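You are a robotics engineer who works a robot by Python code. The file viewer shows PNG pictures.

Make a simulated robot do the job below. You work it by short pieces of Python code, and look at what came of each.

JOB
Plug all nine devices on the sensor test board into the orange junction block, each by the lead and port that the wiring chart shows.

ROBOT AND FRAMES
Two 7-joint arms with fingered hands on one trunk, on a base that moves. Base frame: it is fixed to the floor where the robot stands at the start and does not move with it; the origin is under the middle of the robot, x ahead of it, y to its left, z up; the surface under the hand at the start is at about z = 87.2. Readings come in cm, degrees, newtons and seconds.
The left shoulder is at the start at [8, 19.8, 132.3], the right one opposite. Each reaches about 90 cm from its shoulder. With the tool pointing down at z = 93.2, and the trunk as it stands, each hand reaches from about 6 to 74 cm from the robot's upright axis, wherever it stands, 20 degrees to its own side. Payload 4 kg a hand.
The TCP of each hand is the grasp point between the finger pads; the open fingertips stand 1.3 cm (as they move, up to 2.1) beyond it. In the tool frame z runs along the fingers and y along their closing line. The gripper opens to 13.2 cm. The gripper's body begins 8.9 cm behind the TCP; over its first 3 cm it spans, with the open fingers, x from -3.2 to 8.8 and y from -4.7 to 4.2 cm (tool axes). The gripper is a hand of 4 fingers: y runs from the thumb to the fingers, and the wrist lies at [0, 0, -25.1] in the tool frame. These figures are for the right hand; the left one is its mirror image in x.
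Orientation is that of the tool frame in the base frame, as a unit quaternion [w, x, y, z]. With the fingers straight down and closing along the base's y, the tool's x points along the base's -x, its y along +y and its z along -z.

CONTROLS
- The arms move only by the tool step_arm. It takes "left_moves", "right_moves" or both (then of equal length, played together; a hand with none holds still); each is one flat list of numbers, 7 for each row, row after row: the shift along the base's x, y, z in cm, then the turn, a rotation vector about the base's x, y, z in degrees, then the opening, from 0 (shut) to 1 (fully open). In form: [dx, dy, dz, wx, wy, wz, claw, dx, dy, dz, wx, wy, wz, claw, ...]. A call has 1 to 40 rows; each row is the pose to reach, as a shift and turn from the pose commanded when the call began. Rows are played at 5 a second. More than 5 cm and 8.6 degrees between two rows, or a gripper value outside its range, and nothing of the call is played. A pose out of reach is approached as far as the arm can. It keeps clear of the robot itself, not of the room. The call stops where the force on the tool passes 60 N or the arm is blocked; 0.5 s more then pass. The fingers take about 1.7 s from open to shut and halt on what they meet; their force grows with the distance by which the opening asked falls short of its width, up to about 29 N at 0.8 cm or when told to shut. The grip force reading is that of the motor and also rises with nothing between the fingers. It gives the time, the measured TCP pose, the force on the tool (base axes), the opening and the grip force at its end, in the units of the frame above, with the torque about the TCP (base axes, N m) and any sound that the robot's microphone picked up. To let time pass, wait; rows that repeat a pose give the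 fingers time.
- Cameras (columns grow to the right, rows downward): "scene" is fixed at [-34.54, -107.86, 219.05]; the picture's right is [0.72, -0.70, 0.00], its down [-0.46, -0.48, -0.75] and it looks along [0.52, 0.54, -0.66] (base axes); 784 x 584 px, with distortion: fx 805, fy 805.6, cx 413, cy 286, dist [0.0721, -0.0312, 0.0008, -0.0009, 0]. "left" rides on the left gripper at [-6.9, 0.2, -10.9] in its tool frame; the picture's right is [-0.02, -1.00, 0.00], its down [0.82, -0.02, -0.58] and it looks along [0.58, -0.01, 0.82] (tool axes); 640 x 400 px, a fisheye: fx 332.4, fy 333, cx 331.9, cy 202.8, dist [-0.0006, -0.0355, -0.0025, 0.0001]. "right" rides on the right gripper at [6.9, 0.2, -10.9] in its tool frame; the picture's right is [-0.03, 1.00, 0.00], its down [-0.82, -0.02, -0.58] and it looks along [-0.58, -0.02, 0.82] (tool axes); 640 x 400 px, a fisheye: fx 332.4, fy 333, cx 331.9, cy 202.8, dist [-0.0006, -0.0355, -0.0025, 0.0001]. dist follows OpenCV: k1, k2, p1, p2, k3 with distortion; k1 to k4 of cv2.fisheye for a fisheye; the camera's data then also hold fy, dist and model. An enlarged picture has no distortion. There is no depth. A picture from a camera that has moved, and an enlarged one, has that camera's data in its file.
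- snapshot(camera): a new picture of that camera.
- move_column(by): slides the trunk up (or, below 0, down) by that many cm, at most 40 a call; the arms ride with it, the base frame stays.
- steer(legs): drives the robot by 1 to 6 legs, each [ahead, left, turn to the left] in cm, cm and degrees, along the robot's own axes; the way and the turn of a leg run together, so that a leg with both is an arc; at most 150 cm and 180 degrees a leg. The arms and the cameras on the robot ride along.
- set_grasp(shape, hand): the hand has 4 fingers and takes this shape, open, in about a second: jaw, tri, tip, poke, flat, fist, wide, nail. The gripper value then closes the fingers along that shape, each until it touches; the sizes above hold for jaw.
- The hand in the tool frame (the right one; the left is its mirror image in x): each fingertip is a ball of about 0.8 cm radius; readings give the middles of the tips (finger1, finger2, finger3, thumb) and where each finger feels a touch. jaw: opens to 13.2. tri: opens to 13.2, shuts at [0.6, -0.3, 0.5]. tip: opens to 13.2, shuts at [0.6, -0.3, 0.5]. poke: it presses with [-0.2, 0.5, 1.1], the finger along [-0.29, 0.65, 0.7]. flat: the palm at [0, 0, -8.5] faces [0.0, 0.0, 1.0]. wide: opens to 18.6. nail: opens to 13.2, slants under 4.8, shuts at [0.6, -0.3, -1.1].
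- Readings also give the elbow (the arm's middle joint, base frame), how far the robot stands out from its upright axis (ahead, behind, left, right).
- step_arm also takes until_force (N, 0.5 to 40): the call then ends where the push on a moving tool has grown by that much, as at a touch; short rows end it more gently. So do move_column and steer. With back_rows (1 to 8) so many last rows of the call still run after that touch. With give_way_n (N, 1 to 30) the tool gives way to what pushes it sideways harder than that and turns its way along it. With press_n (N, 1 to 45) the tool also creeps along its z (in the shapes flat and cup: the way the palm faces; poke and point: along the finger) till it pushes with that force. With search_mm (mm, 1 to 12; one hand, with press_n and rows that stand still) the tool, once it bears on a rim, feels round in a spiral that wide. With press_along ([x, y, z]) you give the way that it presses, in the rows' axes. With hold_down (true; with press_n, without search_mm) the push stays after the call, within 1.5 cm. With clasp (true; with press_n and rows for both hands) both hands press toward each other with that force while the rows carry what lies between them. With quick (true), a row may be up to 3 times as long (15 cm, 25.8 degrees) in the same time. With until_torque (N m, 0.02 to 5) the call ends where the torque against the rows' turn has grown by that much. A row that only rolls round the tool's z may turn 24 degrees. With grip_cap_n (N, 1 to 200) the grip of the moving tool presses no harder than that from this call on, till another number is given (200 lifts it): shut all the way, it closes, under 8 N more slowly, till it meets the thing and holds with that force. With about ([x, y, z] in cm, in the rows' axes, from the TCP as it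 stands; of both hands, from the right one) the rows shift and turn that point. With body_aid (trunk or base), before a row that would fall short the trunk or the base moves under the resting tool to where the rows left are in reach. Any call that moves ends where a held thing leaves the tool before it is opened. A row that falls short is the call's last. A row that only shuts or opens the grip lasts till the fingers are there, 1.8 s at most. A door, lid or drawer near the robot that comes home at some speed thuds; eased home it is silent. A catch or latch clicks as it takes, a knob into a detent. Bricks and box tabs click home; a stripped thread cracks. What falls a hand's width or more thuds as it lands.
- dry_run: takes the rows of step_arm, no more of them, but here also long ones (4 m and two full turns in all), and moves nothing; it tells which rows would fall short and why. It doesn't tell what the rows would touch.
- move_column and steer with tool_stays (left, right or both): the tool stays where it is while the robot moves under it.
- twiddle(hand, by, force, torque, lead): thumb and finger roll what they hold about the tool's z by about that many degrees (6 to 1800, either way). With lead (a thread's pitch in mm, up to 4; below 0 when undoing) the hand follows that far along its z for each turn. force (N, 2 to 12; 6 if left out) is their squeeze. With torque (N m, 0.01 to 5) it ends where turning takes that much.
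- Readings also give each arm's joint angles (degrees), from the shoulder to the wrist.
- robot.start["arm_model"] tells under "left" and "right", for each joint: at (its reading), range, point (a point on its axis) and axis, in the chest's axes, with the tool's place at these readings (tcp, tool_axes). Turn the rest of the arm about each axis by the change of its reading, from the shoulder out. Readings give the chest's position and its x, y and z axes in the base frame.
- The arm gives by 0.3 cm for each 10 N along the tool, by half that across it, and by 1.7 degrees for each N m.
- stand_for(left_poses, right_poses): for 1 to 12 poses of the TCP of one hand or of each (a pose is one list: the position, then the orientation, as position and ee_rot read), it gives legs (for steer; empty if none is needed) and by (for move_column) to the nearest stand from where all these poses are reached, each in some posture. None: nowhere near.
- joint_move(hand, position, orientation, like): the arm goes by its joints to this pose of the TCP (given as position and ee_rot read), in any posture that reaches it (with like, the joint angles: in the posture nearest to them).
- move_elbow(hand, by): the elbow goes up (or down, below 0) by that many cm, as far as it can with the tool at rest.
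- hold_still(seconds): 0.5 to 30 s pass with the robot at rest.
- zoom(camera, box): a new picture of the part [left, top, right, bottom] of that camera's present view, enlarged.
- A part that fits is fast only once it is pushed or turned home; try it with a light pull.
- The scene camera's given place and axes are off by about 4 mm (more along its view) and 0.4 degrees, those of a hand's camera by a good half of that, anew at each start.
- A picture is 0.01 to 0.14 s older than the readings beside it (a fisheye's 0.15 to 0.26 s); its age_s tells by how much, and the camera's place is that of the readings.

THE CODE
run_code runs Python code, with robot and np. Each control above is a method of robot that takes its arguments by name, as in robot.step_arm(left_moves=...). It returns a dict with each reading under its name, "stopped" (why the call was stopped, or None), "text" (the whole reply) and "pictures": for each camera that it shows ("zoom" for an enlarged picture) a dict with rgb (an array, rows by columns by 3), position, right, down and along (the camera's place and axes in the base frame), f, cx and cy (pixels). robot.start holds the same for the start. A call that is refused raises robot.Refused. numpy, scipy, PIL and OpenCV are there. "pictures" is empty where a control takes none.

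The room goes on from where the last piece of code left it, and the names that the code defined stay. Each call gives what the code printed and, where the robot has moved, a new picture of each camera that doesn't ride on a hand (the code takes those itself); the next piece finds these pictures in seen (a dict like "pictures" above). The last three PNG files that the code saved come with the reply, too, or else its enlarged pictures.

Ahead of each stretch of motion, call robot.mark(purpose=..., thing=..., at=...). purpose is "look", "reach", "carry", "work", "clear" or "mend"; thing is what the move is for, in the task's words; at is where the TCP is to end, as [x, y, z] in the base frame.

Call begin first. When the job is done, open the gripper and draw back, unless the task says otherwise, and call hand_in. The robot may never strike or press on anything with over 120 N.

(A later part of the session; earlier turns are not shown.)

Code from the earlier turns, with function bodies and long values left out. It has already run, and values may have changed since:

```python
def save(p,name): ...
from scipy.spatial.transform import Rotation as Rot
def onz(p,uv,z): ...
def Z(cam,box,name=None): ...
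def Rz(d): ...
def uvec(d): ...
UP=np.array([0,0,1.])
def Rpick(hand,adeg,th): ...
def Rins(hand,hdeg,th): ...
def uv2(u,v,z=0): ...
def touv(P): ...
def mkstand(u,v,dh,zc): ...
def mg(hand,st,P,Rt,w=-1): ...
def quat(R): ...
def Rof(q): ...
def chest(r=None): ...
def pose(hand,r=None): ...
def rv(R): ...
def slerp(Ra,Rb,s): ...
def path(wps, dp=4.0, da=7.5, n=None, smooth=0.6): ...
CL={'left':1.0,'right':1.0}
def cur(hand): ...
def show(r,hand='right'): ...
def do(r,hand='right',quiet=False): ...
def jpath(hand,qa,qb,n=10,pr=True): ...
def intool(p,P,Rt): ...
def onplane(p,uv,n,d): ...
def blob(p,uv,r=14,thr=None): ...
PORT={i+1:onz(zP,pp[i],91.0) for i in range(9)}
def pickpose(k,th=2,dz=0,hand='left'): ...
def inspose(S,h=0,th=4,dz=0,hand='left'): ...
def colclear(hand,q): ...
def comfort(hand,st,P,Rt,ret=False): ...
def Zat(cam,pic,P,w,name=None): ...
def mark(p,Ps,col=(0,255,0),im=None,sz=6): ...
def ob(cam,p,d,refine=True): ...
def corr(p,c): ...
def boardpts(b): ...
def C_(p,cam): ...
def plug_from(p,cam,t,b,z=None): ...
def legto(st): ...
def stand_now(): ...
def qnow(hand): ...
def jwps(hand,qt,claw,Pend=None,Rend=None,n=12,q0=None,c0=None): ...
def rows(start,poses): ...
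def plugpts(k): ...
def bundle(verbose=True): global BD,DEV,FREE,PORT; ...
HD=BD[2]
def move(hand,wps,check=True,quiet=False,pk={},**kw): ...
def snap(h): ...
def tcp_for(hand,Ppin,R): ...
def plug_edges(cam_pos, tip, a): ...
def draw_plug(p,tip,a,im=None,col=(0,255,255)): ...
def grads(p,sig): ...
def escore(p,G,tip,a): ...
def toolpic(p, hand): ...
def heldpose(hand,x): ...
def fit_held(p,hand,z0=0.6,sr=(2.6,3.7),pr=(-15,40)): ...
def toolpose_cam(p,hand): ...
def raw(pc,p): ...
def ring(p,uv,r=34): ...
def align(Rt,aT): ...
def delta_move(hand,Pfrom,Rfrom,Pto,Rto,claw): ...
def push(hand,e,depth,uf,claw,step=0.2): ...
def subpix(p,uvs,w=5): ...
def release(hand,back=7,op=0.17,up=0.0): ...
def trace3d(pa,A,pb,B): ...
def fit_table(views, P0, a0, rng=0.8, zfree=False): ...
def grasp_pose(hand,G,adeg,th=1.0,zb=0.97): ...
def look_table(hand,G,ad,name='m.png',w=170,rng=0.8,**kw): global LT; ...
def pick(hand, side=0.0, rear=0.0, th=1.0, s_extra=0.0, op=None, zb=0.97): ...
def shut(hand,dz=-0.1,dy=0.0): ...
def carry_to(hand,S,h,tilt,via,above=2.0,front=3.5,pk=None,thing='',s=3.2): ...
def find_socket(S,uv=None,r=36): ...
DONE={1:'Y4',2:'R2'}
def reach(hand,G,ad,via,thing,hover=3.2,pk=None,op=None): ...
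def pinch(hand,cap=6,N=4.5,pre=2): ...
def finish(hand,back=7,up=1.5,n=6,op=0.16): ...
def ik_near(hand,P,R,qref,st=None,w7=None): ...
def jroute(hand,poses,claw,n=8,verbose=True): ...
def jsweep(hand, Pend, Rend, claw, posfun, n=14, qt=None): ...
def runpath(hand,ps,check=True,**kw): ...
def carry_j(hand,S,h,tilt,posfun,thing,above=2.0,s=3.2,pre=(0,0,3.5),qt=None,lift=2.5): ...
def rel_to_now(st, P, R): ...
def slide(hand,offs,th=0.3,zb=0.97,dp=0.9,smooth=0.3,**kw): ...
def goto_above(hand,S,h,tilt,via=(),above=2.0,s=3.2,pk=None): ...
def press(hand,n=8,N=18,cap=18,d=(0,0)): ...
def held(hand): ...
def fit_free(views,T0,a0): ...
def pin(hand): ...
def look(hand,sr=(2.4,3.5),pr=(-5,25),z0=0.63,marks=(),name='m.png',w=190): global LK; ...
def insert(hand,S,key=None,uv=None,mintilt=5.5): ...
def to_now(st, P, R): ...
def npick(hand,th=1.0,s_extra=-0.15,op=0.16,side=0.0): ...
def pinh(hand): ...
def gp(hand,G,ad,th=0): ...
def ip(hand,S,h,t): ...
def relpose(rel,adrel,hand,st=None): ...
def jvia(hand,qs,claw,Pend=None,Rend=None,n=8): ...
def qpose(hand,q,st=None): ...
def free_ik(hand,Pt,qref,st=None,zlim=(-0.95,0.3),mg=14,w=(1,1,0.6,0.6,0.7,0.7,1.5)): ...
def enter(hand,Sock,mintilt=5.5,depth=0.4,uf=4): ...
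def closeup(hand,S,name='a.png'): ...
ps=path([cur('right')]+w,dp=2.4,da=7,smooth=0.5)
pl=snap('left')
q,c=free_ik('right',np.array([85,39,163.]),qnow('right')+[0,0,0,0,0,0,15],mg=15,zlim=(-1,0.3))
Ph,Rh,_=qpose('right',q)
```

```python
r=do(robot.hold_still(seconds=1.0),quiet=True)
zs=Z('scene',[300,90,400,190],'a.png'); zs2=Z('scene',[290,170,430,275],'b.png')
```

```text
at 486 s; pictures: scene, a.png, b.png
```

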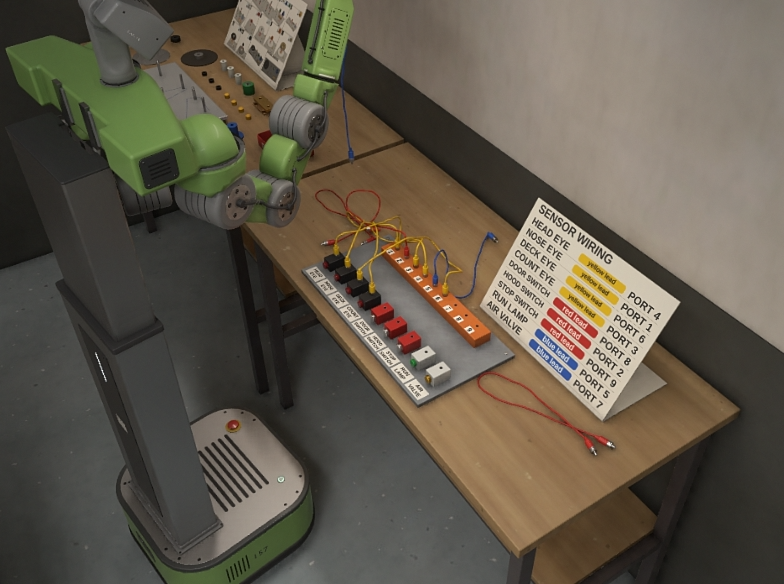

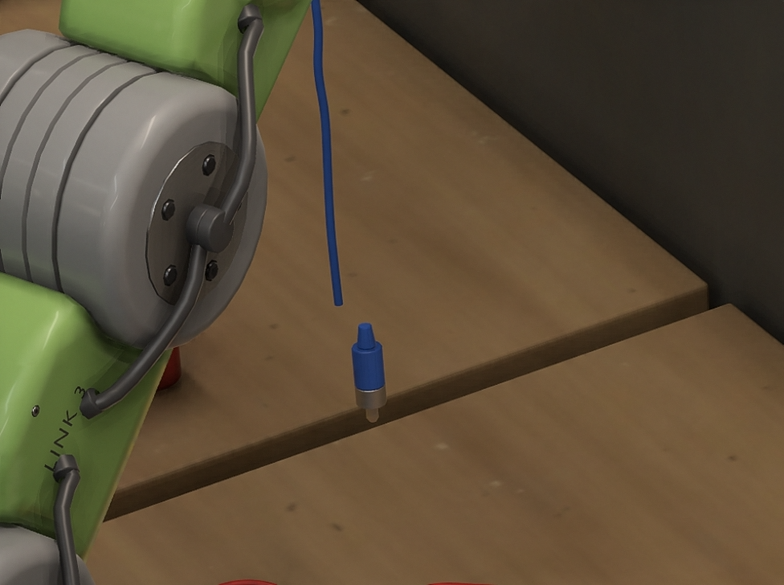

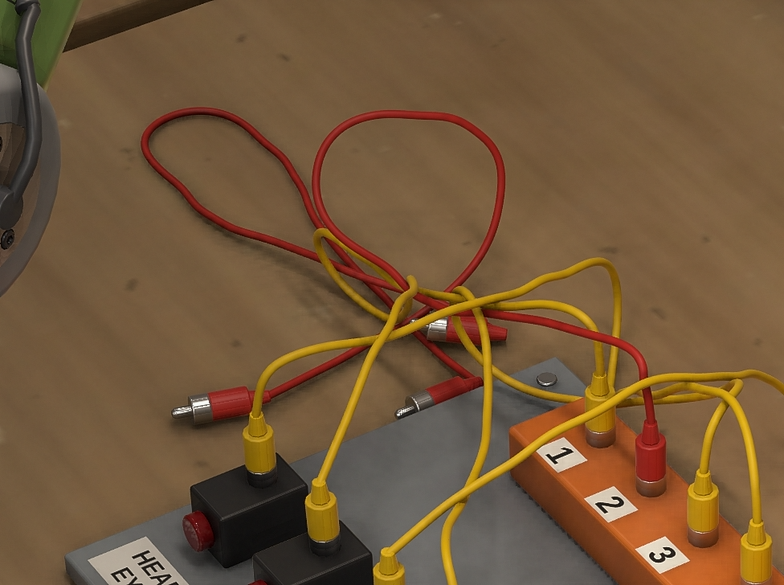

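```python
Ri=Rins('right',HD+22,5); Pi=tcp_for('right',PORT[7]+[0,0,2.95+1.8],Ri); hv=uvec(HD+22); PB=Pi-hv*1.5+[0,0,8]
q0=qnow('right'); qB=ik_near('right',PB,Ri,np.array([53,0,25,75,105,-81,25.])); print(qB.round()); qs=[]
for Pv,f in (([95,27,160],0.1),([97,24,149],0.2),([93,17,140],0.35),([82,0,124],0.65)):
    q,c=free_ik('right',np.array(Pv,float),q0+(qB-q0)*f,mg=15,w=(0.3,0.5,0.5,0.5,0.8,0.8,1.5)); P_,R_,pts=qpose('right',q); qs.append(q)
    print(Pv,q.round(),round(c,1),P_.round(1),'z',R_[:,2].round(2),'cam',R_[:,0].round(2),'wrist',pts[5].round(),'elbow',pts[3].round())
w=jvia('right',qs+[qB],0.0,PB,Ri,n=4); ps=path([cur('right')]+w,dp=2.3,da=6.5,smooth=0.5); print(len(ps))
for p_,R_,c_ in ps[::3]: print(p_.round(),round(np.linalg.norm(p_-[95,20,87])),R_[:,2].round(2),(p_+R_@[8.8,0,-10.9]).round())
print(robot.dry_run(right_moves=rows(cur('right'),ps[:40]))['text'].split('\n')[0])
```

```text
[ 56. -11.  27.  96. 103. -87.  50.]
[95, 27, 160] [ -6.  63.  52.  29.  65. -60. -50.] 0.1 [ 95.  27. 160.] z [0.75 0.63 0.19] cam [-0.41  0.67 -0.61] wrist [ 76.  11. 155.] elbow [ 55.  10. 133.]
[97, 24, 149] [ -2.  50.  52.  37.  70. -65. -39.] 0.0 [ 97.  24. 149.] z [0.76 0.64 0.08] cam [-0.56  0.72 -0.42] wrist [ 78.   8. 147.] elbow [ 55.   8. 127.]
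[93, 17, 140] [  6.  30.  54.  55.  78. -73. -22.] 0.0 [ 93.  17. 140.] z [0.77 0.64 0.06] cam [-0.62  0.77 -0.15] wrist [ 74.   1. 139.] elbow [ 51.   5. 118.]
[82, 0, 124] [ 29.   2.  45.  87.  93. -81.  11.] 0.1 [ 82.  -0. 124.] z [0.87 0.49 0.02] cam [-0.43  0.75  0.51] wrist [ 60. -12. 123.] elbow [ 39.   1. 105.]
44
[ 86.  38. 163.] 78 [0.62 0.76 0.22] [ 76.  34. 153.]
[ 90.  33. 161.] 76 [0.68 0.7  0.21] [ 80.  31. 153.]
[ 94.  28. 160.] 74 [0.74 0.65 0.19] [ 83.  27. 152.]
[ 96.  26. 155.] 68 [0.76 0.64 0.14] [ 84.  25. 149.]
[ 97.  24. 149.] 62 [0.76 0.64 0.08] [ 84.  23. 144.]
[ 95.  20. 144.] 57 [0.77 0.64 0.07] [ 82.  20. 141.]
[ 93.  16. 139.] 53 [0.77 0.63 0.05] [ 79.  16. 138.]
[ 91.  12. 135.] 49 [0.8  0.6  0.04] [ 77.  12. 135.]
[ 89.   7. 131.] 46 [0.82 0.56 0.03] [ 75.   8. 132.]
[ 86.   3. 127.] 44 [0.85 0.53 0.02] [ 72.   4. 130.]
[ 82.  -1. 123.] 44 [0.88 0.48 0.01] [ 69.   0. 128.]
[ 80.  -5. 119.] 43 [ 0.91  0.42 -0.02] [ 67.  -4. 125.]
[ 77.  -9. 114.] 44 [ 0.94  0.35 -0.04] [ 66.  -9. 122.]
[ 74. -13. 110.] 45 [ 0.96  0.28 -0.07] [ 63. -13. 119.]
[ 70. -16. 105.] 48 [ 0.98  0.21 -0.08] [ 60. -17. 115.]
every row is in reach
at 489 s; pictures: scene
```

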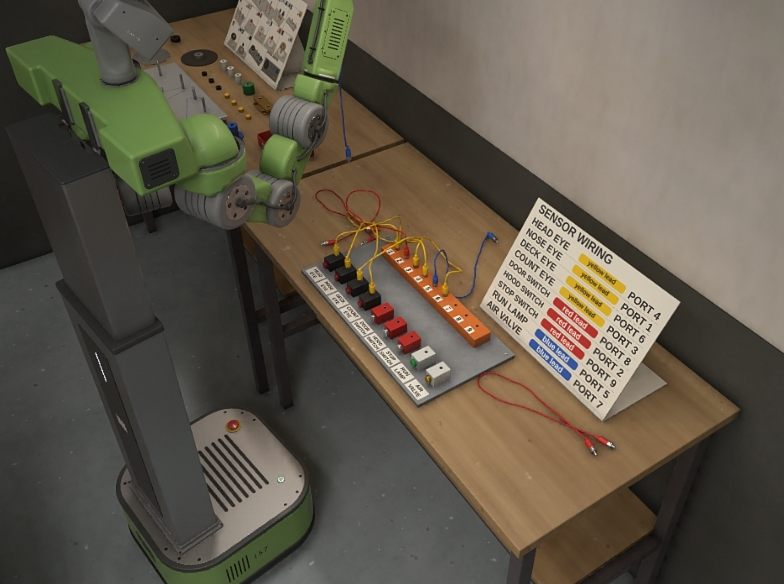

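```python
r=runpath('right',ps)
look('right',sr=(2.5,3.4),pr=(-12,15),z0=-0.9,w=220,marks=[PORT[7]]); save(LK['p'],'a.png'); zs=Z('scene',[330,130,560,340],'b.png')
```

```text
t 503.6 stopped None | P [68.92, -16.13, 104.83] F [0.6, 0.2, -0.1] T [-0.01, -0.01, -0.04] gap 0.21 gf 12.0
  q [55.7, -41.6, 89.4, 46.4, 107.3, -83.6, 30.3] elbow [28.63, 5.21, 108.33] base [19.71, 28.87, -3.2] chest [19.7, 28.7, 129.55]
   right_fingertips: [[1.9, 0.53, -1.08], [-1.84, 1.3, -1.2], [-1.77, -1.1, -1.09], [1.92, -0.84, -1.02]]
   right_touch: [-, [-1.91, 0.72, -1.08], [-1.75, -0.63, -1.01], -]
   right joints allow a turn about the tool's z of: [140.0, -220.0]
held s,pitch,y,yaw,z [ 2.94  1.28  0.1   3.9  -0.9 ] score 2.87 | tip [ 67.79 -16.63 100.17] axis [-0.05 -0.08 -1.  ]
at 504 s; pictures: scene, m.png, a.png, b.png
```

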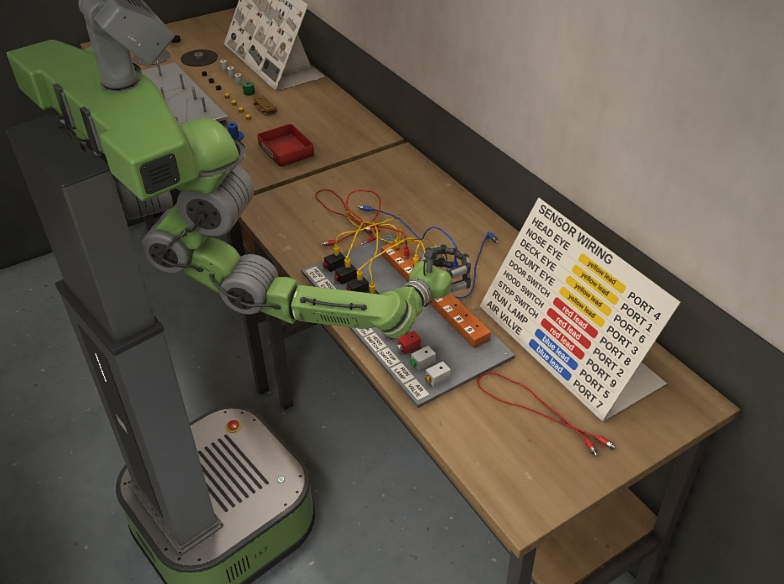

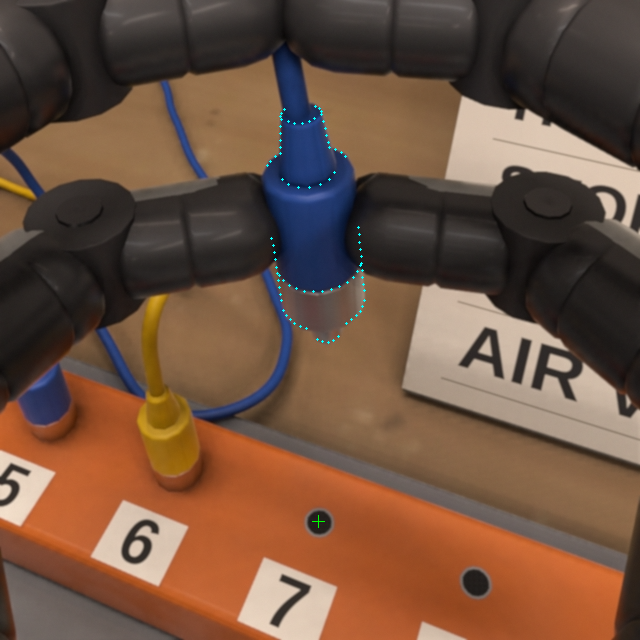

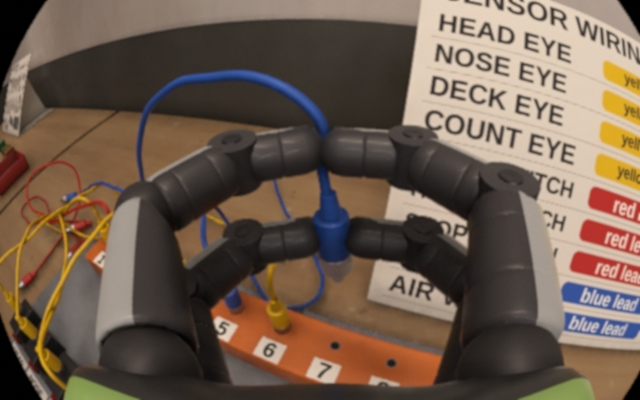

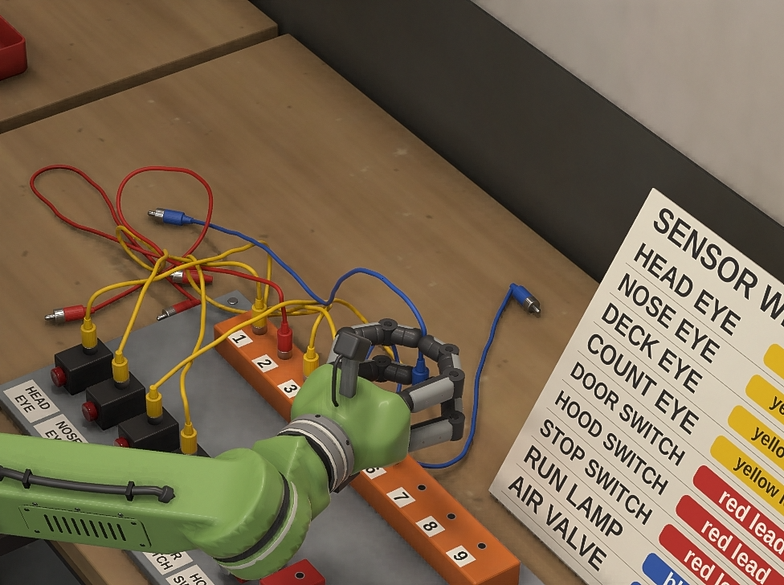

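```python
Ra=align(Ri,LK['aT']); t=np.degrees(np.arcsin(-Ra[2,2])); ax=np.cross(UP,Ra[:,2]); Ra=Rot.from_rotvec(ax/np.linalg.norm(ax)*(4.5-t),degrees=True).as_matrix()@Ra
Pa=PORT[7]+[0,0,1.8]-Ra@LK['tipT']
r=move('right',[(Pa-hv*1.3+[0,0,2.0],Ra,0.0),(Pa-hv*0.3,Ra,0.0)],pk=dict(dp=2.0,smooth=0.3))
look('right',sr=(2.6,3.3),pr=(-8,12),z0=-0.9,w=220,marks=[PORT[7],PORT[8]]); zs=Z('scene',[290,170,430,275],'b.png')
```

```text
t 505.5 stopped None | P [70.18, -15.95, 96.47] F [0.6, 0.1, -0.2] T [-0.01, -0.01, 0.0] gap 0.21 gf 11.7
  q [54.1, -33.5, 77.3, 40.0, 110.7, -80.5, 22.1] elbow [29.36, 4.13, 105.1] base [19.71, 28.87, -3.2] chest [19.66, 28.62, 129.09]
   right_fingertips: [[1.9, 0.53, -1.08], [-1.84, 1.3, -1.2], [-1.77, -1.1, -1.09], [1.92, -0.84, -1.02]]
   right_touch: [-, [-1.93, 0.75, -1.1], [-1.75, -0.64, -0.99], -]
   right joints allow a turn about the tool's z of: [160.0, -210.0]
held s,pitch,y,yaw,z [ 2.94  1.17  0.1   3.72 -0.88] score 2.74 | tip [ 68.88 -16.32  91.9 ] axis [-0.06 -0.01 -1.  ]
at 509 s; pictures: scene, m.png, b.png
```

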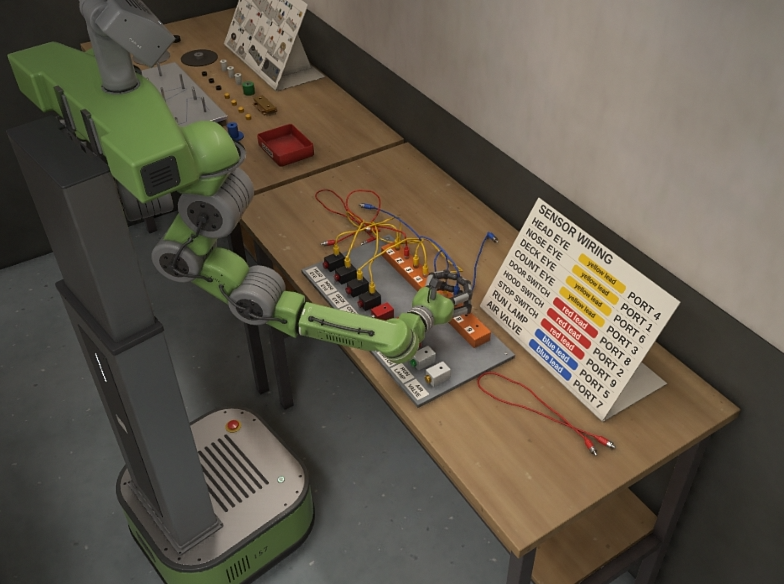

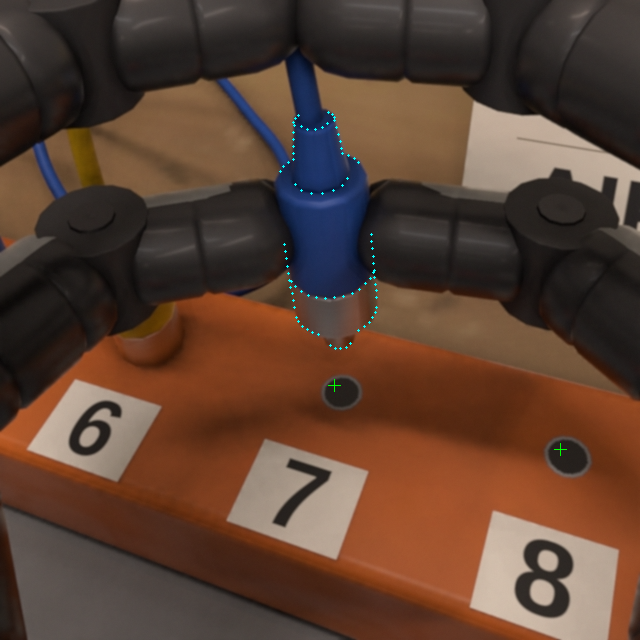

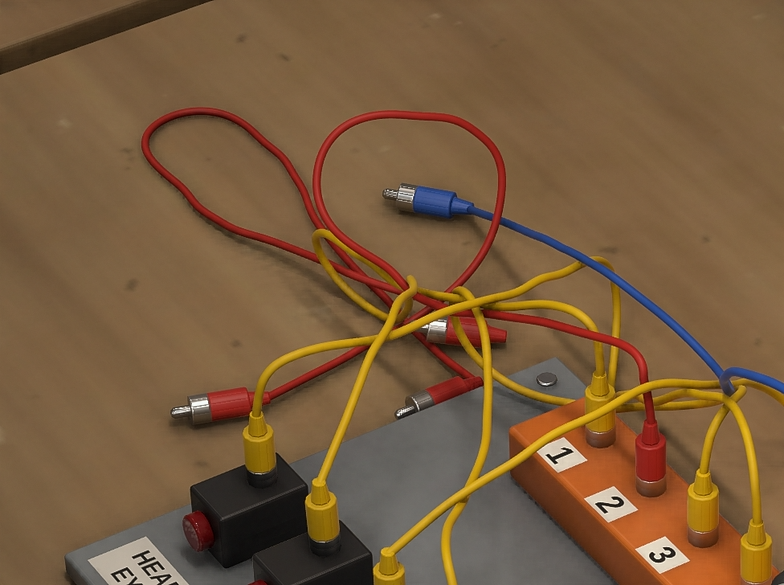

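```python
def insert(hand,S,key=None,uv=None,mintilt=5.5,fwd=0.12):
    Sock,u=find_socket(S,uv); z=LK['Rc'][:,2]*[1,1,0]; z/=np.linalg.norm(z)
    enter(hand,Sock+z*(fwd if hand=='right' else 0),mintilt=mintilt)
    look(hand,sr=(LK['x'][0]-0.3,LK['x'][0]+0.2),pr=(LK['x'][1]-9,LK['x'][1]+9),z0=LK['x'][4],marks=[Sock],name='m1.png',w=220)
    closeup(hand,Sock); return Sock
Sock=insert('right',PORT[7],mintilt=4.5)
```

```text
socket px [340.64 394.31] at [ 68.92 -16.19  90.25] off model [-0.18 -0.15  0.  ]
tilt 1.2 height 1.66 lateral [0.16 0.15]
t 511.2 stopped None | P [70.15, -15.63, 94.62] F [1.3, 0.0, 1.8] T [-0.02, 0.02, 0.02] gap 0.0 gf 29.7
  q [53.7, -31.7, 74.1, 38.7, 111.6, -79.9, 19.0] elbow [29.18, 4.02, 104.88] base [19.71, 28.87, -3.2] chest [19.63, 28.65, 129.1]
   right_fingertips: [[1.74, 0.36, -1.04], [-1.83, 1.23, -1.2], [-1.81, -1.14, -1.22], [1.81, -0.65, -0.99]]
   right_touch: [-, [-1.96, 0.7, -0.99], [-1.84, -0.61, -1.07], -]
   right joints allow a turn about the tool's z of: [160.0, -200.0]
held s,pitch,y,yaw,z [ 2.94  0.49  0.12  2.77 -0.9 ] score 2.62 | tip [ 68.94 -16.02  89.95] axis [-0.07  0.   -1.  ]
at 511 s; pictures: scene, m1.png, a.png
```

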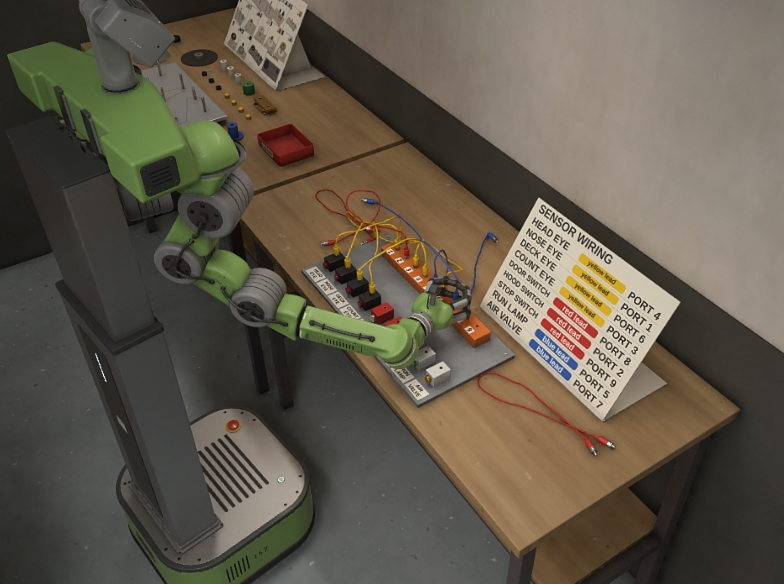

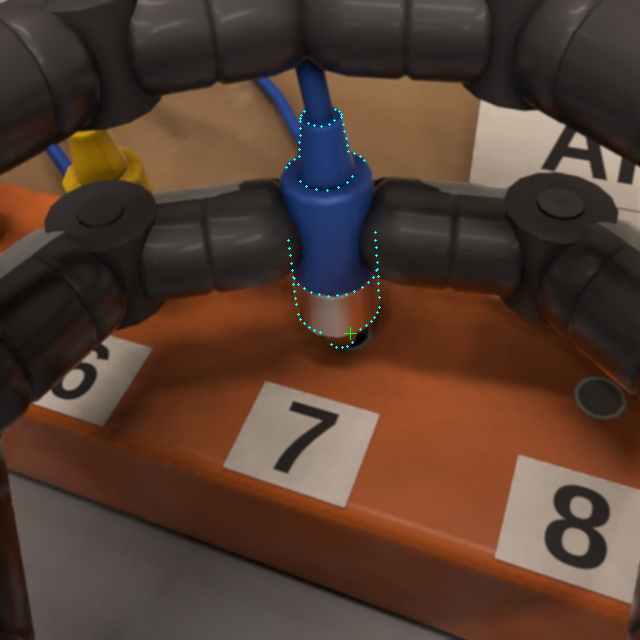

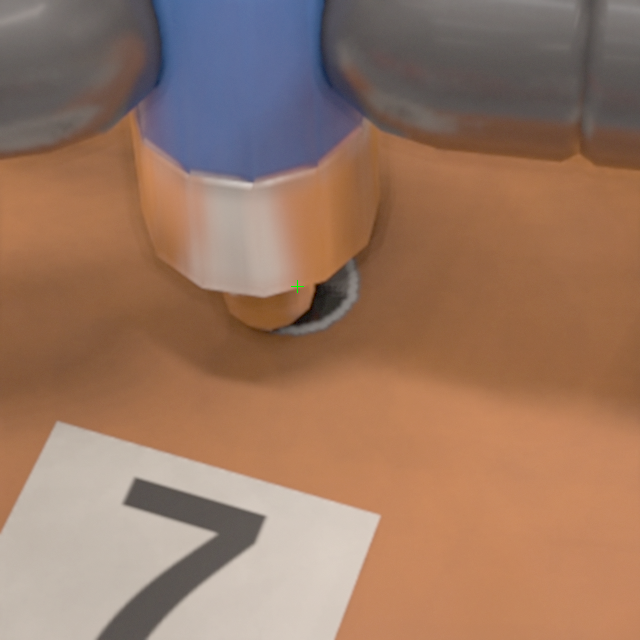

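```python
def nudge(hand,right,fwd,S,up=0.25,down=0.3):
    z=pose(hand)[1][:,2]*[1,1,0]; z/=np.linalg.norm(z); d=z*fwd+np.cross(z,UP)*right; c=CL[hand]
    r=do(robot.step_arm(**{hand+'_moves':[d[0]*.3,d[1]*.3,up,0,0,0,c, d[0],d[1],up,0,0,0,c, d[0],d[1],0.05,0,0,0,c, d[0],d[1],-down*0.5,0,0,0,c, d[0],d[1],-down,0,0,0,c]},until_force=4),hand)
    closeup(hand,S)
nudge('right',0.18,0.08,Sock)
```

```text
t 513.2 stopped stopped in row 5 (right hand): the force on the tool changed by as much as was asked; the commanded pose now lies on the row's line, as far along as the tool got | P [70.24, -15.85, 94.4] F [0.8, 0.8, 1.1] T [0.01, -0.01, 0.0] gap 0.0 gf 29.3
  q [53.7, -30.9, 73.6, 38.4, 111.6, -79.9, 18.9] elbow [29.15, 4.08, 104.84] base [19.71, 28.87, -3.2] chest [19.65, 28.66, 129.09]
   right_fingertips: [[1.74, 0.36, -1.04], [-1.83, 1.23, -1.2], [-1.81, -1.14, -1.22], [1.81, -0.65, -0.99]]
   right_touch: [-, [-1.97, 0.67, -0.95], [-1.74, -0.6, -1.15], -]
   right joints allow a turn about the tool's z of: [160.0, -200.0]
   stopped in row 5 (right hand): the force on the tool changed by as much as was asked; the commanded pose now lies on the row's line, as far along as the tool got
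at 513 s; pictures: scene, a.png
```

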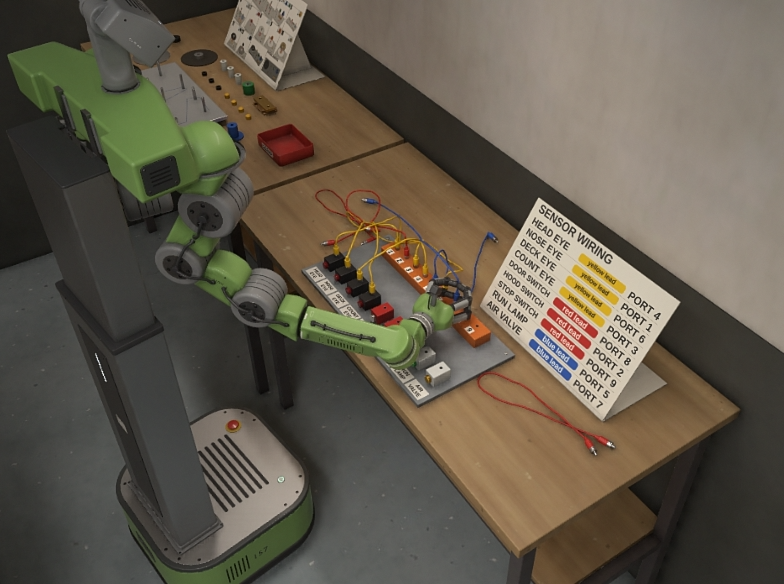

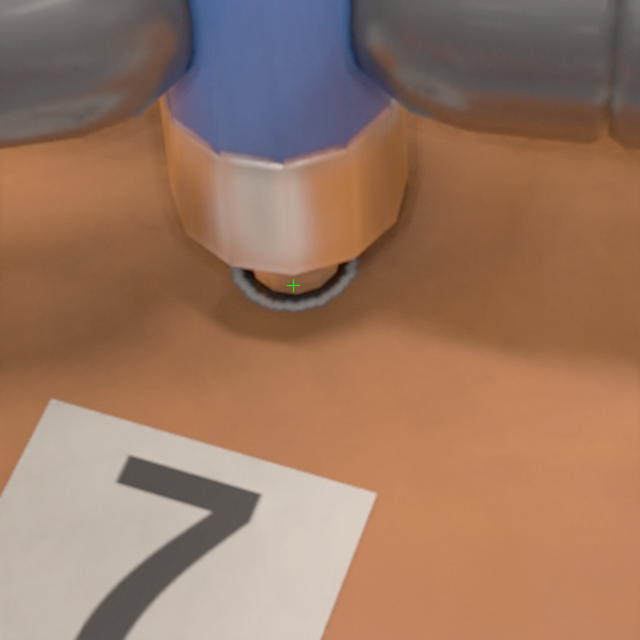

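```python
r=press('right',n=6,cap=200,d=(-0.12,-0.02))
if 'snap' in r['text']:
    DONE[7]='B2'; release('right',back=5,op=0.15,up=3.0); p=snap('right'); save(p,'a.png'); zs=Z('scene',[300,175,420,265],'b.png')
else: look('right',sr=(2.2,3.2),pr=(-10,15),z0=-0.85,w=220)
```

```text
t 514.8 stopped None | P [70.11, -15.86, 93.66] F [0.7, 1.1, 14.4] T [0.0, 0.12, 0.0] gap 0.0 gf 29.1
  q [53.8, -29.7, 71.7, 37.7, 112.6, -79.9, 17.0] elbow [29.62, 3.59, 104.53] base [19.71, 28.87, -3.2] chest [19.39, 28.79, 129.11]
   right_fingertips: [[1.74, 0.36, -1.04], [-1.83, 1.23, -1.2], [-1.81, -1.14, -1.22], [1.81, -0.65, -0.99]]
   right_touch: [-, [-2.01, 0.7, -1.07], [-1.84, -0.59, -1.17], -]
   right joints allow a turn about the tool's z of: [170.0, -200.0]
   heard: snap
went 0.74
t 516.6 stopped None | P [65.19, -16.73, 96.34] F [-0.7, -0.6, 0.1] T [0.03, 0.02, 0.0] gap 2.03 gf 0.1
  q [61.7, -37.9, 78.1, 43.3, 113.6, -90.0, 25.1] elbow [27.98, 5.65, 105.43] base [19.71, 28.87, -3.2] chest [19.48, 28.69, 129.06]
   right_fingertips: [[1.84, 1.8, -1.12], [-1.72, 1.78, -1.14], [-1.83, -1.8, -1.12], [1.89, -1.84, -0.96]]
   right joints allow a turn about the tool's z of: [150.0, -210.0]
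at 517 s; pictures: scene, a.png, b.png
```

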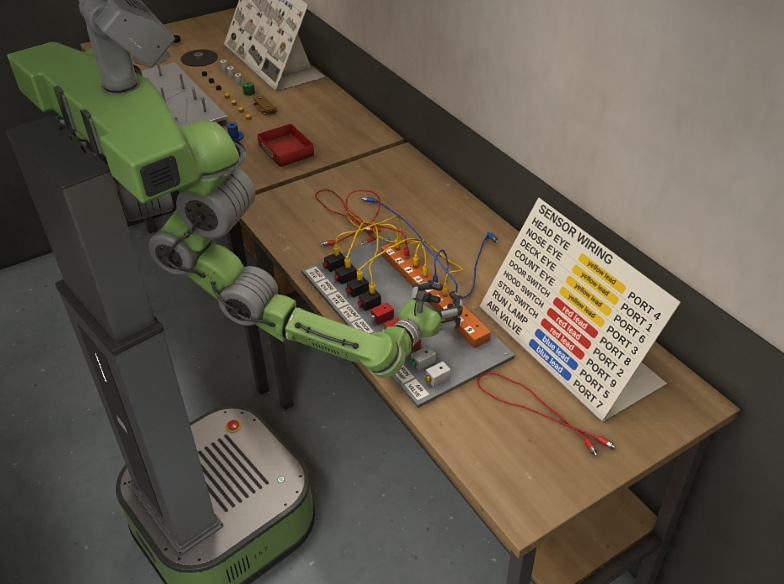

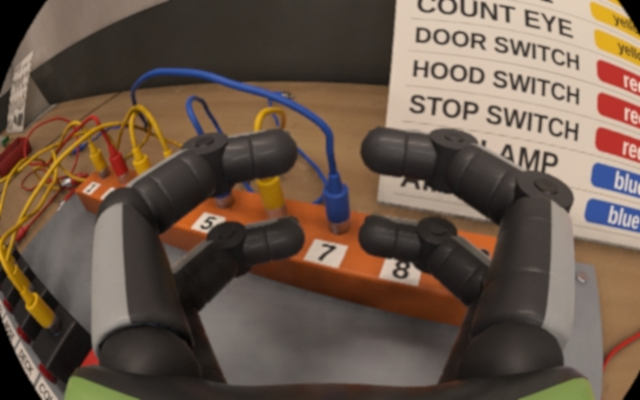

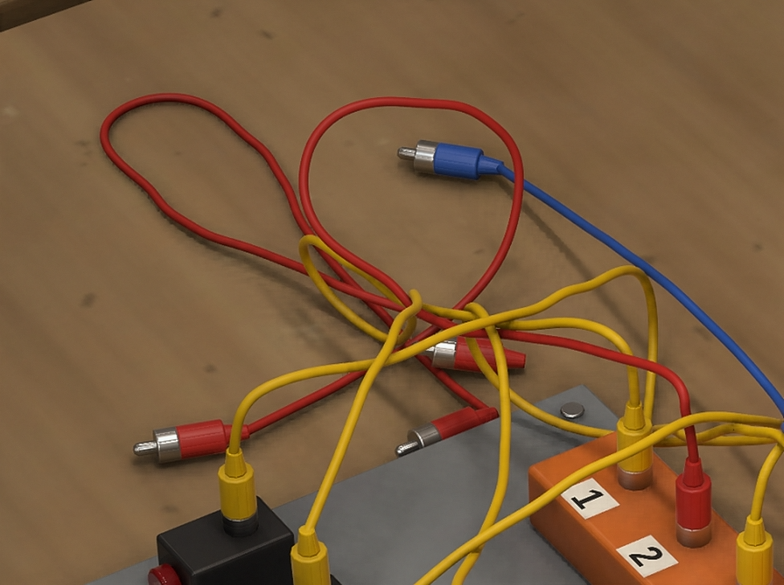

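```python
zc_=C_(zs,'scene'); pts=onz(zc_,[(215,240),(160,205),(120,165),(103,135),(120,107),(165,97),(215,108),(265,155),(295,205)],86.2); print(pts.round(1))
c=pts[2:7,:2]; A_=np.c_[2*c,np.ones(5)]; s_=np.linalg.lstsq(A_,(c**2).sum(1),rcond=None)[0]; print('centre',s_[:2],'r',np.sqrt(s_[2]+s_[:2]@s_[:2]))
for a_ in (-20,0,20): R_=Rpick('right',a_,0); print(a_,comfort('right',stand_now(),np.array([76,45,85.8]),R_,True))
```

```text
[[75.5 36.7 86.2]
 [75.5 40.3 86.2]
 [76.1 43.8 86.2]
 [77.  46.  86.2]
 [78.9 47.1 86.2]
 [80.8 46.4 86.2]
 [81.9 44.2 86.2]
 [81.1 39.9 86.2]
 [79.6 36.2 86.2]]
centre [79.01 44.18] r 2.8539437249063533
-20 (16, [-39, 62, 4, 18, 31, -101, -2])
0 (16, [-39, 62, 4, 18, 31, -101, -22])
20 (16, [-39, 62, 4, 18, 31, -101, -42])
at 517 s; pictures: none, as the robot has not moved
```

```python
Ga=np.array([79.2,46.7,86.0]); Rg=Rpick('right',5,0); Pg=np.array([Ga[0],Ga[1],86.05]); P,Rt=pose('right'); P1=P-Rt[:,2]*2+[0,0,7]
robot.mark(purpose="reach",thing="loop of the loose red lead, to draw it out from under the yellow cords",at=Pg.round(1).tolist())
Ph=Pg+[0,0,3.5]; qt=ik_near('right',Ph+[0,0,5],Rg,np.array([-39,50,20,30,40,-110,-25.]))
w=[(P1,Rt,0.2)]+jsweep('right',Ph+[0,0,5],Rg,0.24,[(P1,0.001),((66,0,111),0.3),((73,28,110),0.68),((78,43,101),0.9)],qt=qt)+[(Ph,Rg,0.24)]
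ps=path([cur('right')]+w,dp=3.5,da=8,smooth=0.4); print(len(ps))
for p_,R_,c_ in ps[::3]: print(p_.round(),'z',R_[:,2].round(2),'cam',(p_+R_@[8.8,0,-10.9]).round(),'wrist',(p_-25*R_[:,2]).round())
r=runpath('right',ps)
if r: p=snap('right'); save(p,'a.png')
```

```text
Traceback (most recent call last):
  File "code213", line 4, in <module>
    w=[(P1,Rt,0.2)]+jsweep('right',Ph+[0,0,5],Rg,0.24,[(P1,0.001),((66,0,111),0.3),((73,28,110),0.68),((78,43,101),0.9)],qt=qt)+[(Ph,Rg,0.24)]
                    ~~~~~~^^^^^^^^^^^^^^^^^^^^^^^^^^^^^^^^^^^^^^^^^^^^^^^^^^^^^^^^^^^^^^^^^^^^^^^^^^^^^^^^^^^^^^^^^^^^^^^^^^^^^
  File "code70", line 4, in jsweep
    q=qnow(hand); qt=ik_near(hand,Pend,Rend,q) if qt is None else qt; print('q',q,'->',qt.round())
                                                                                       ^^^^^^^^
AttributeError: 'NoneType' object has no attribute 'round'
at 517 s; pictures: none, as the robot has not moved
```

```python
print(stand_now())
for st in (stand_now(),mkstand(-26,88,8,129),mkstand(-26,88,18,129),mkstand(-29,88,22,129),mkstand(-31,88,25,129)):
    print(np.round(st),[comfort('right',st,Pg+[0,0,dz],Rg,True) for dz in (0,4,9)])
```

```text
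(19.71, 28.87, -3.2, 129.06)
[ 20.  29.  -3. 129.] [(-1, None), (-1, None), (-1, None)]
[ 24.  26.  -3. 129.] [(-1, None), (19, [-43, 69, -2, 21, 34, -107, -21]), (20, [-43, 64, 10, 22, 40, -118, -15])]
[ 24.  26.   7. 129.] [(31, [-34, 50, 5, 41, 40, -118, -14]), (33, [-34, 46, 19, 35, 43, -124, -10]), (27, [-34, 44, 31, 29, 48, -131, -6])]
[ 21.  27.  11. 129.] [(26, [-28, 48, 15, 28, 37, -112, -19]), (36, [-28, 49, 14, 38, 43, -124, -12]), (29, [-28, 47, 27, 31, 48, -131, -8])]
[ 19.  27.  14. 129.] [(28, [-24, 50, 13, 30, 37, -112, -20]), (37, [-24, 50, 11, 39, 43, -124, -14]), (29, [-24, 48, 25, 31, 48, -131, -10])]
at 517 s; pictures: none, as the robot has not moved
```

```python
stF=mkstand(-30,88,23,129); qt=ik_near('right',Ph+[0,0,5],Rg,np.array([-26,47,27,31,48,-131,-8.]),st=stF); print(qt.round())
q0=qnow('right'); qm,c=free_ik('right',np.array([68,6,110.]),q0+(qt-q0)*0.5,mg=15,w=(0.3,0.5,0.5,0.5,0.8,0.8,1.5)); Pm,Rm,_=qpose('right',qm); print(qm.round(),Pm,qpose('right',qm,stF)[0])
w=[(P1,Rt,0.2)]+jsweep('right',Pm,Rm,0.24,[(P1,0.001),((65,-8,109),0.45)],qt=qm)
r=runpath('right',path([cur('right')]+w,dp=3.5,da=8,smooth=0.4))
if r and not r['stopped']:
    r=do(robot.steer(legs=[legto(stF)]),'right'); P,Rt=pose('right')
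    w=jsweep('right',Ph+[0,0,5],Rg,0.24,[((75,40,106),0.6)],qt=qt)+[(Ph,Rg,0.24)]
    r=runpath('right',path([cur('right')]+w,dp=3,da=8,smooth=0.4))
    p=snap('right'); save(p,'a.png')
```

```text
[ -26.   47.   28.   27.   45. -128.  -11.]
[  34.   -1.   22.  120.  113. -127.    7.] [ 68.05   6.   110.  ] [ 73.14  17.88 109.94]
q [ 61.7 -37.9  78.1  43.3 113.6 -90.   25.1] -> [  34.   -1.   22.  120.  113. -127.    7.]
t 520.6 stopped None | P [68.09, 5.78, 109.99] F [-0.1, 0.7, 0.1] T [0.0, 0.01, -0.02] gap 2.97 gf 0.0
  q [34.1, -39.7, 82.1, 80.7, 105.2, -116.0, -16.8] elbow [29.2, 6.41, 105.89] base [19.71, 28.87, -3.2] chest [19.63, 28.77, 128.69]
   right_fingertips: [[1.83, 2.32, -1.01], [-1.87, 2.31, -1.09], [-1.81, -2.36, -1.02], [1.86, -2.3, -1.13]]
   right joints allow a turn about the tool's z of: [10.0, -170.0]
t 522.0 stopped None | P [73.04, 17.49, 110.04] F [0.7, 0.1, -0.9] T [0.02, 0.02, 0.01] gap 2.97 gf 0.2
  q [34.2, -39.6, 82.2, 80.5, 105.3, -116.1, -16.6] elbow [35.33, 7.81, 105.92] base [20.18, 27.02, 12.5] chest [20.32, 26.87, 128.73]
   right_fingertips: [[1.83, 2.32, -1.01], [-1.87, 2.31, -1.09], [-1.81, -2.36, -1.02], [1.86, -2.3, -1.13]]
q [  34.2  -39.6   82.2   80.5  105.3 -116.1  -16.6] -> [ -26.   47.   28.   27.   45. -128.  -11.]
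t 526.3 stopped None | P [79.15, 46.74, 89.42] F [0.2, 0.7, 0.1] T [0.0, -0.02, -0.04] gap 2.97 gf 0.0
  q [-26.4, 46.1, 25.6, 25.1, 40.9, -119.4, -15.6] elbow [55.16, 27.15, 114.8] base [20.18, 27.02, 12.4] chest [20.3, 26.96, 128.24]
   right_fingertips: [[1.83, 2.32, -1.01], [-1.87, 2.31, -1.09], [-1.81, -2.36, -1.02], [1.86, -2.3, -1.13]]
   right joints allow a turn about the tool's z of: [190.0, -160.0]
at 526 s; pictures: scene, a.png
```

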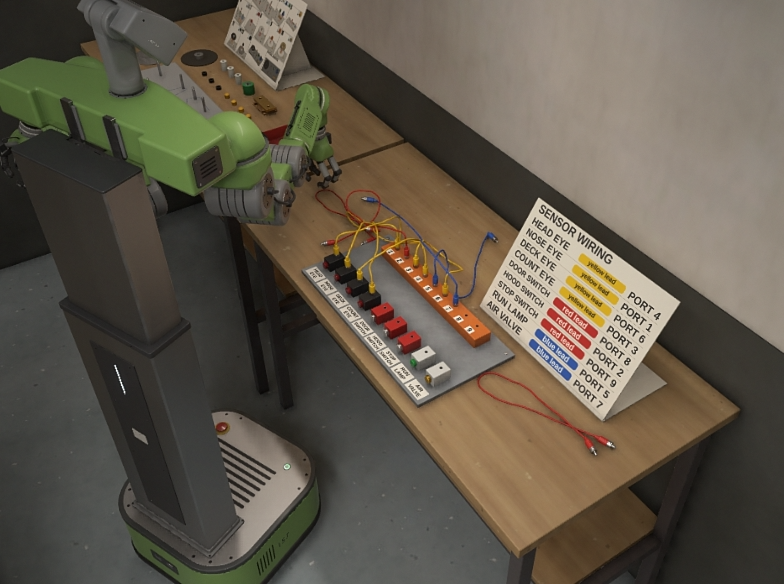

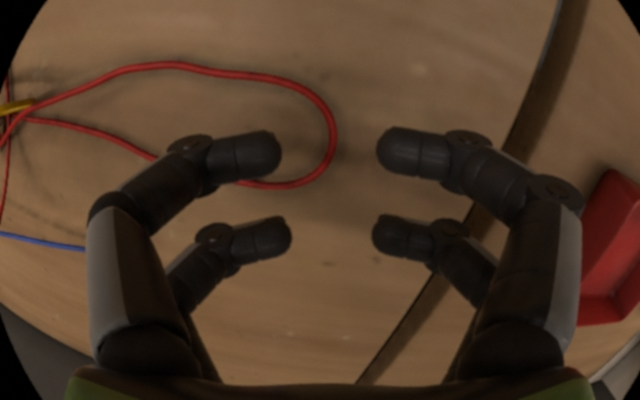

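```python
pc=C_(p,'right'); Pc,Rc=toolpose_cam(p,'right')
W=onz(pc,[(200,71),(260,78),(300,90),(324,110),(333,135),(328,162),(310,178),(280,186),(245,183)],86.18); T_=(W-Pc)@Rc; print(T_.round(2))
c=T_[2:8,:2]; s_=np.linalg.lstsq(np.c_[2*c,np.ones(len(c))],(c**2).sum(1),rcond=None)[0]; rad=np.sqrt(s_[2]+s_[:2]@s_[:2]); print(s_[:2],rad)
```

```text
[[ 3.95 -5.73  3.43]
 [ 3.31 -2.96  3.44]
 [ 2.64 -1.22  3.44]
 [ 1.65 -0.2   3.45]
 [ 0.4   0.18  3.44]
 [-1.03 -0.1   3.44]
 [-1.91 -1.03  3.43]
 [-2.33 -2.6   3.43]
 [-2.08 -4.43  3.42]]
[ 0.29 -2.43] 2.6263479023880967
at 526 s; pictures: none, as the robot has not moved
```

```python
Pt=Pc+Rc@[0.35,-0.5,0]; Pt[2]=86.05
r=move('right',[delta_move('right',Pc,Rc,Pt+[0,0,1.3],Rg,0.16),delta_move('right',Pc,Rc,Pt,Rg,0.16)],pk=dict(dp=0.9,da=4,smooth=0.25),quiet=True)
r=do(robot.step_arm(right_moves=[0,0,0,0,0,0,0.16]*2+[0,0,0,0,0,0,0.0]*2,press_n=3,press_along=[0,0,-1],grip_cap_n=8),'right'); CL['right']=0.0
p=snap('right'); save(p,'a.png')
```

```text
t 529.8 stopped None | P [78.92, 46.35, 85.82] F [-0.3, -1.0, 3.5] T [0.04, -0.02, -0.02] gap 0.0 gf 8.3
  q [-26.4, 45.1, 21.7, 26.2, 37.1, -113.5, -19.3] elbow [54.66, 27.13, 113.31] base [20.18, 27.02, 12.4] chest [20.43, 27.12, 128.26]
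   right_fingertips: [[1.78, 0.74, -0.97], [-1.77, 0.59, -1.03], [-1.81, -0.73, -1.05], [1.9, -0.74, -1.05]]
   right_touch: [-, [-1.69, 0.6, -0.18], [-1.75, -0.84, -0.16], -]
   right joints allow a turn about the tool's z of: [190.0, -150.0]
at 530 s; pictures: scene, a.png
```

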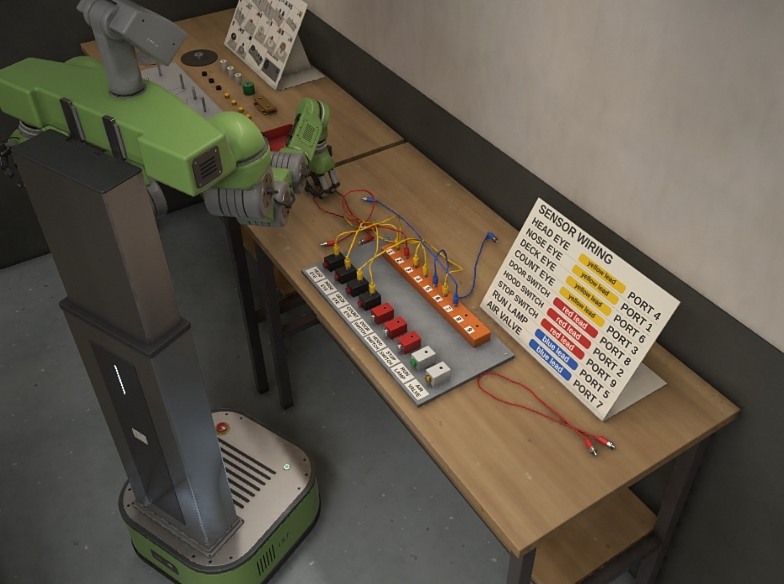

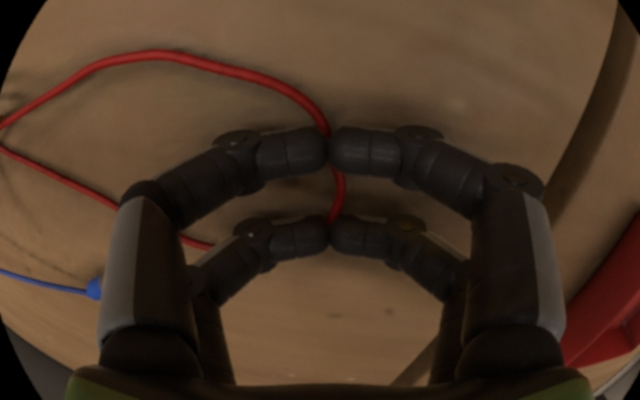

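```python
P,Rt=pose('right')
q,c=free_ik('right',np.array([78,58,105.]),qnow('right'),mg=15,zlim=(-1,-0.6),w=(0.3,0.5,0.5,1,0.8,0.8,1.5)); Ph,Rh,_=qpose('right',q); print(q.round(),Ph,Rh[:,2])
robot.mark(purpose="work",thing="draw the loose red lead out from under the yellow cords",at=Ph.round(1).tolist())
r=move('right',[(P+[0,0.5,2],Rt,0.0),(np.array([79,54,94.]),slerp(Rt,Rh,0.55),0.0),(Ph,Rh,0.0)],pk=dict(dp=1.3,da=5,smooth=0.4),grip_cap_n=16)
p=snap('right'); save(p,'a.png'); zs=Z('scene',[280,140,430,270],'b.png')
```

```text
[ -35.   53.   33.   27.   37. -119.  -19.] [ 78.  58. 105.] [ 0.23  0.18 -0.96]
t 534.2 stopped None | P [77.97, 57.95, 104.93] F [0.5, 0.0, 0.2] T [-0.01, 0.02, 0.0] gap 0.0 gf 15.9
  q [-35.7, 52.0, 33.9, 27.7, 38.4, -120.2, -18.0] elbow [52.49, 31.66, 120.32] base [20.18, 27.02, 12.4] chest [20.46, 27.17, 128.26]
   right_fingertips: [[1.69, 0.59, -1.0], [-1.77, 0.59, -1.03], [-1.79, -0.72, -0.98], [1.9, -0.74, -1.05]]
   right joints allow a turn about the tool's z of: [190.0, -160.0]
at 535 s; pictures: scene, a.png, b.png
```

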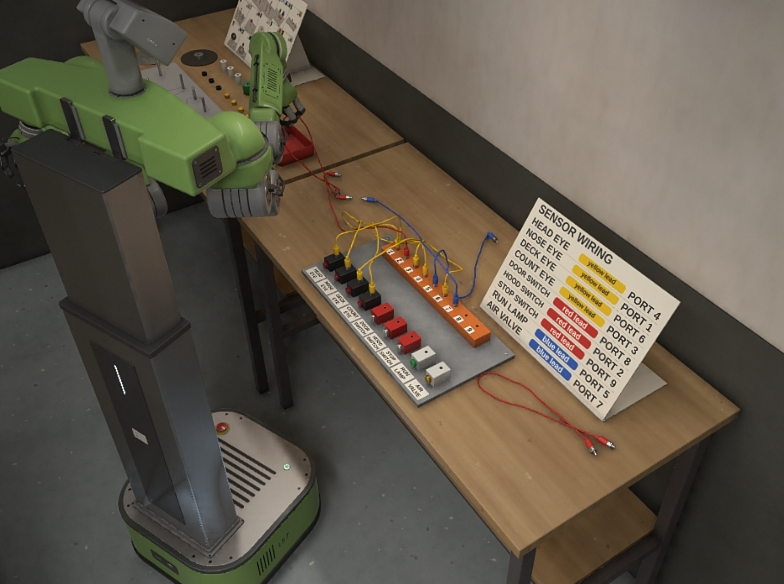

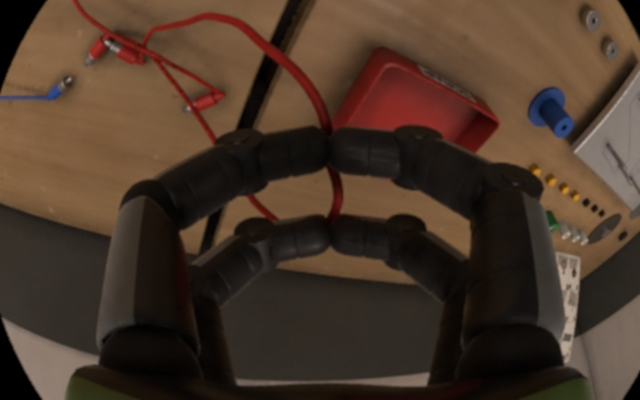

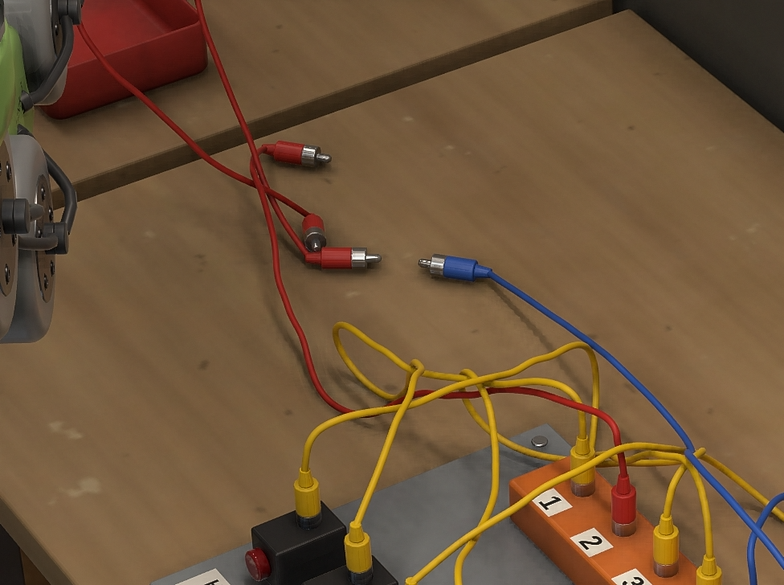

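```python
zs=Z('scene',[305,155,370,210],'b.png'); zr_=Z('right',[60,0,240,180],'a.png')
```

```text
at 535 s; pictures: b.png, a.png
```

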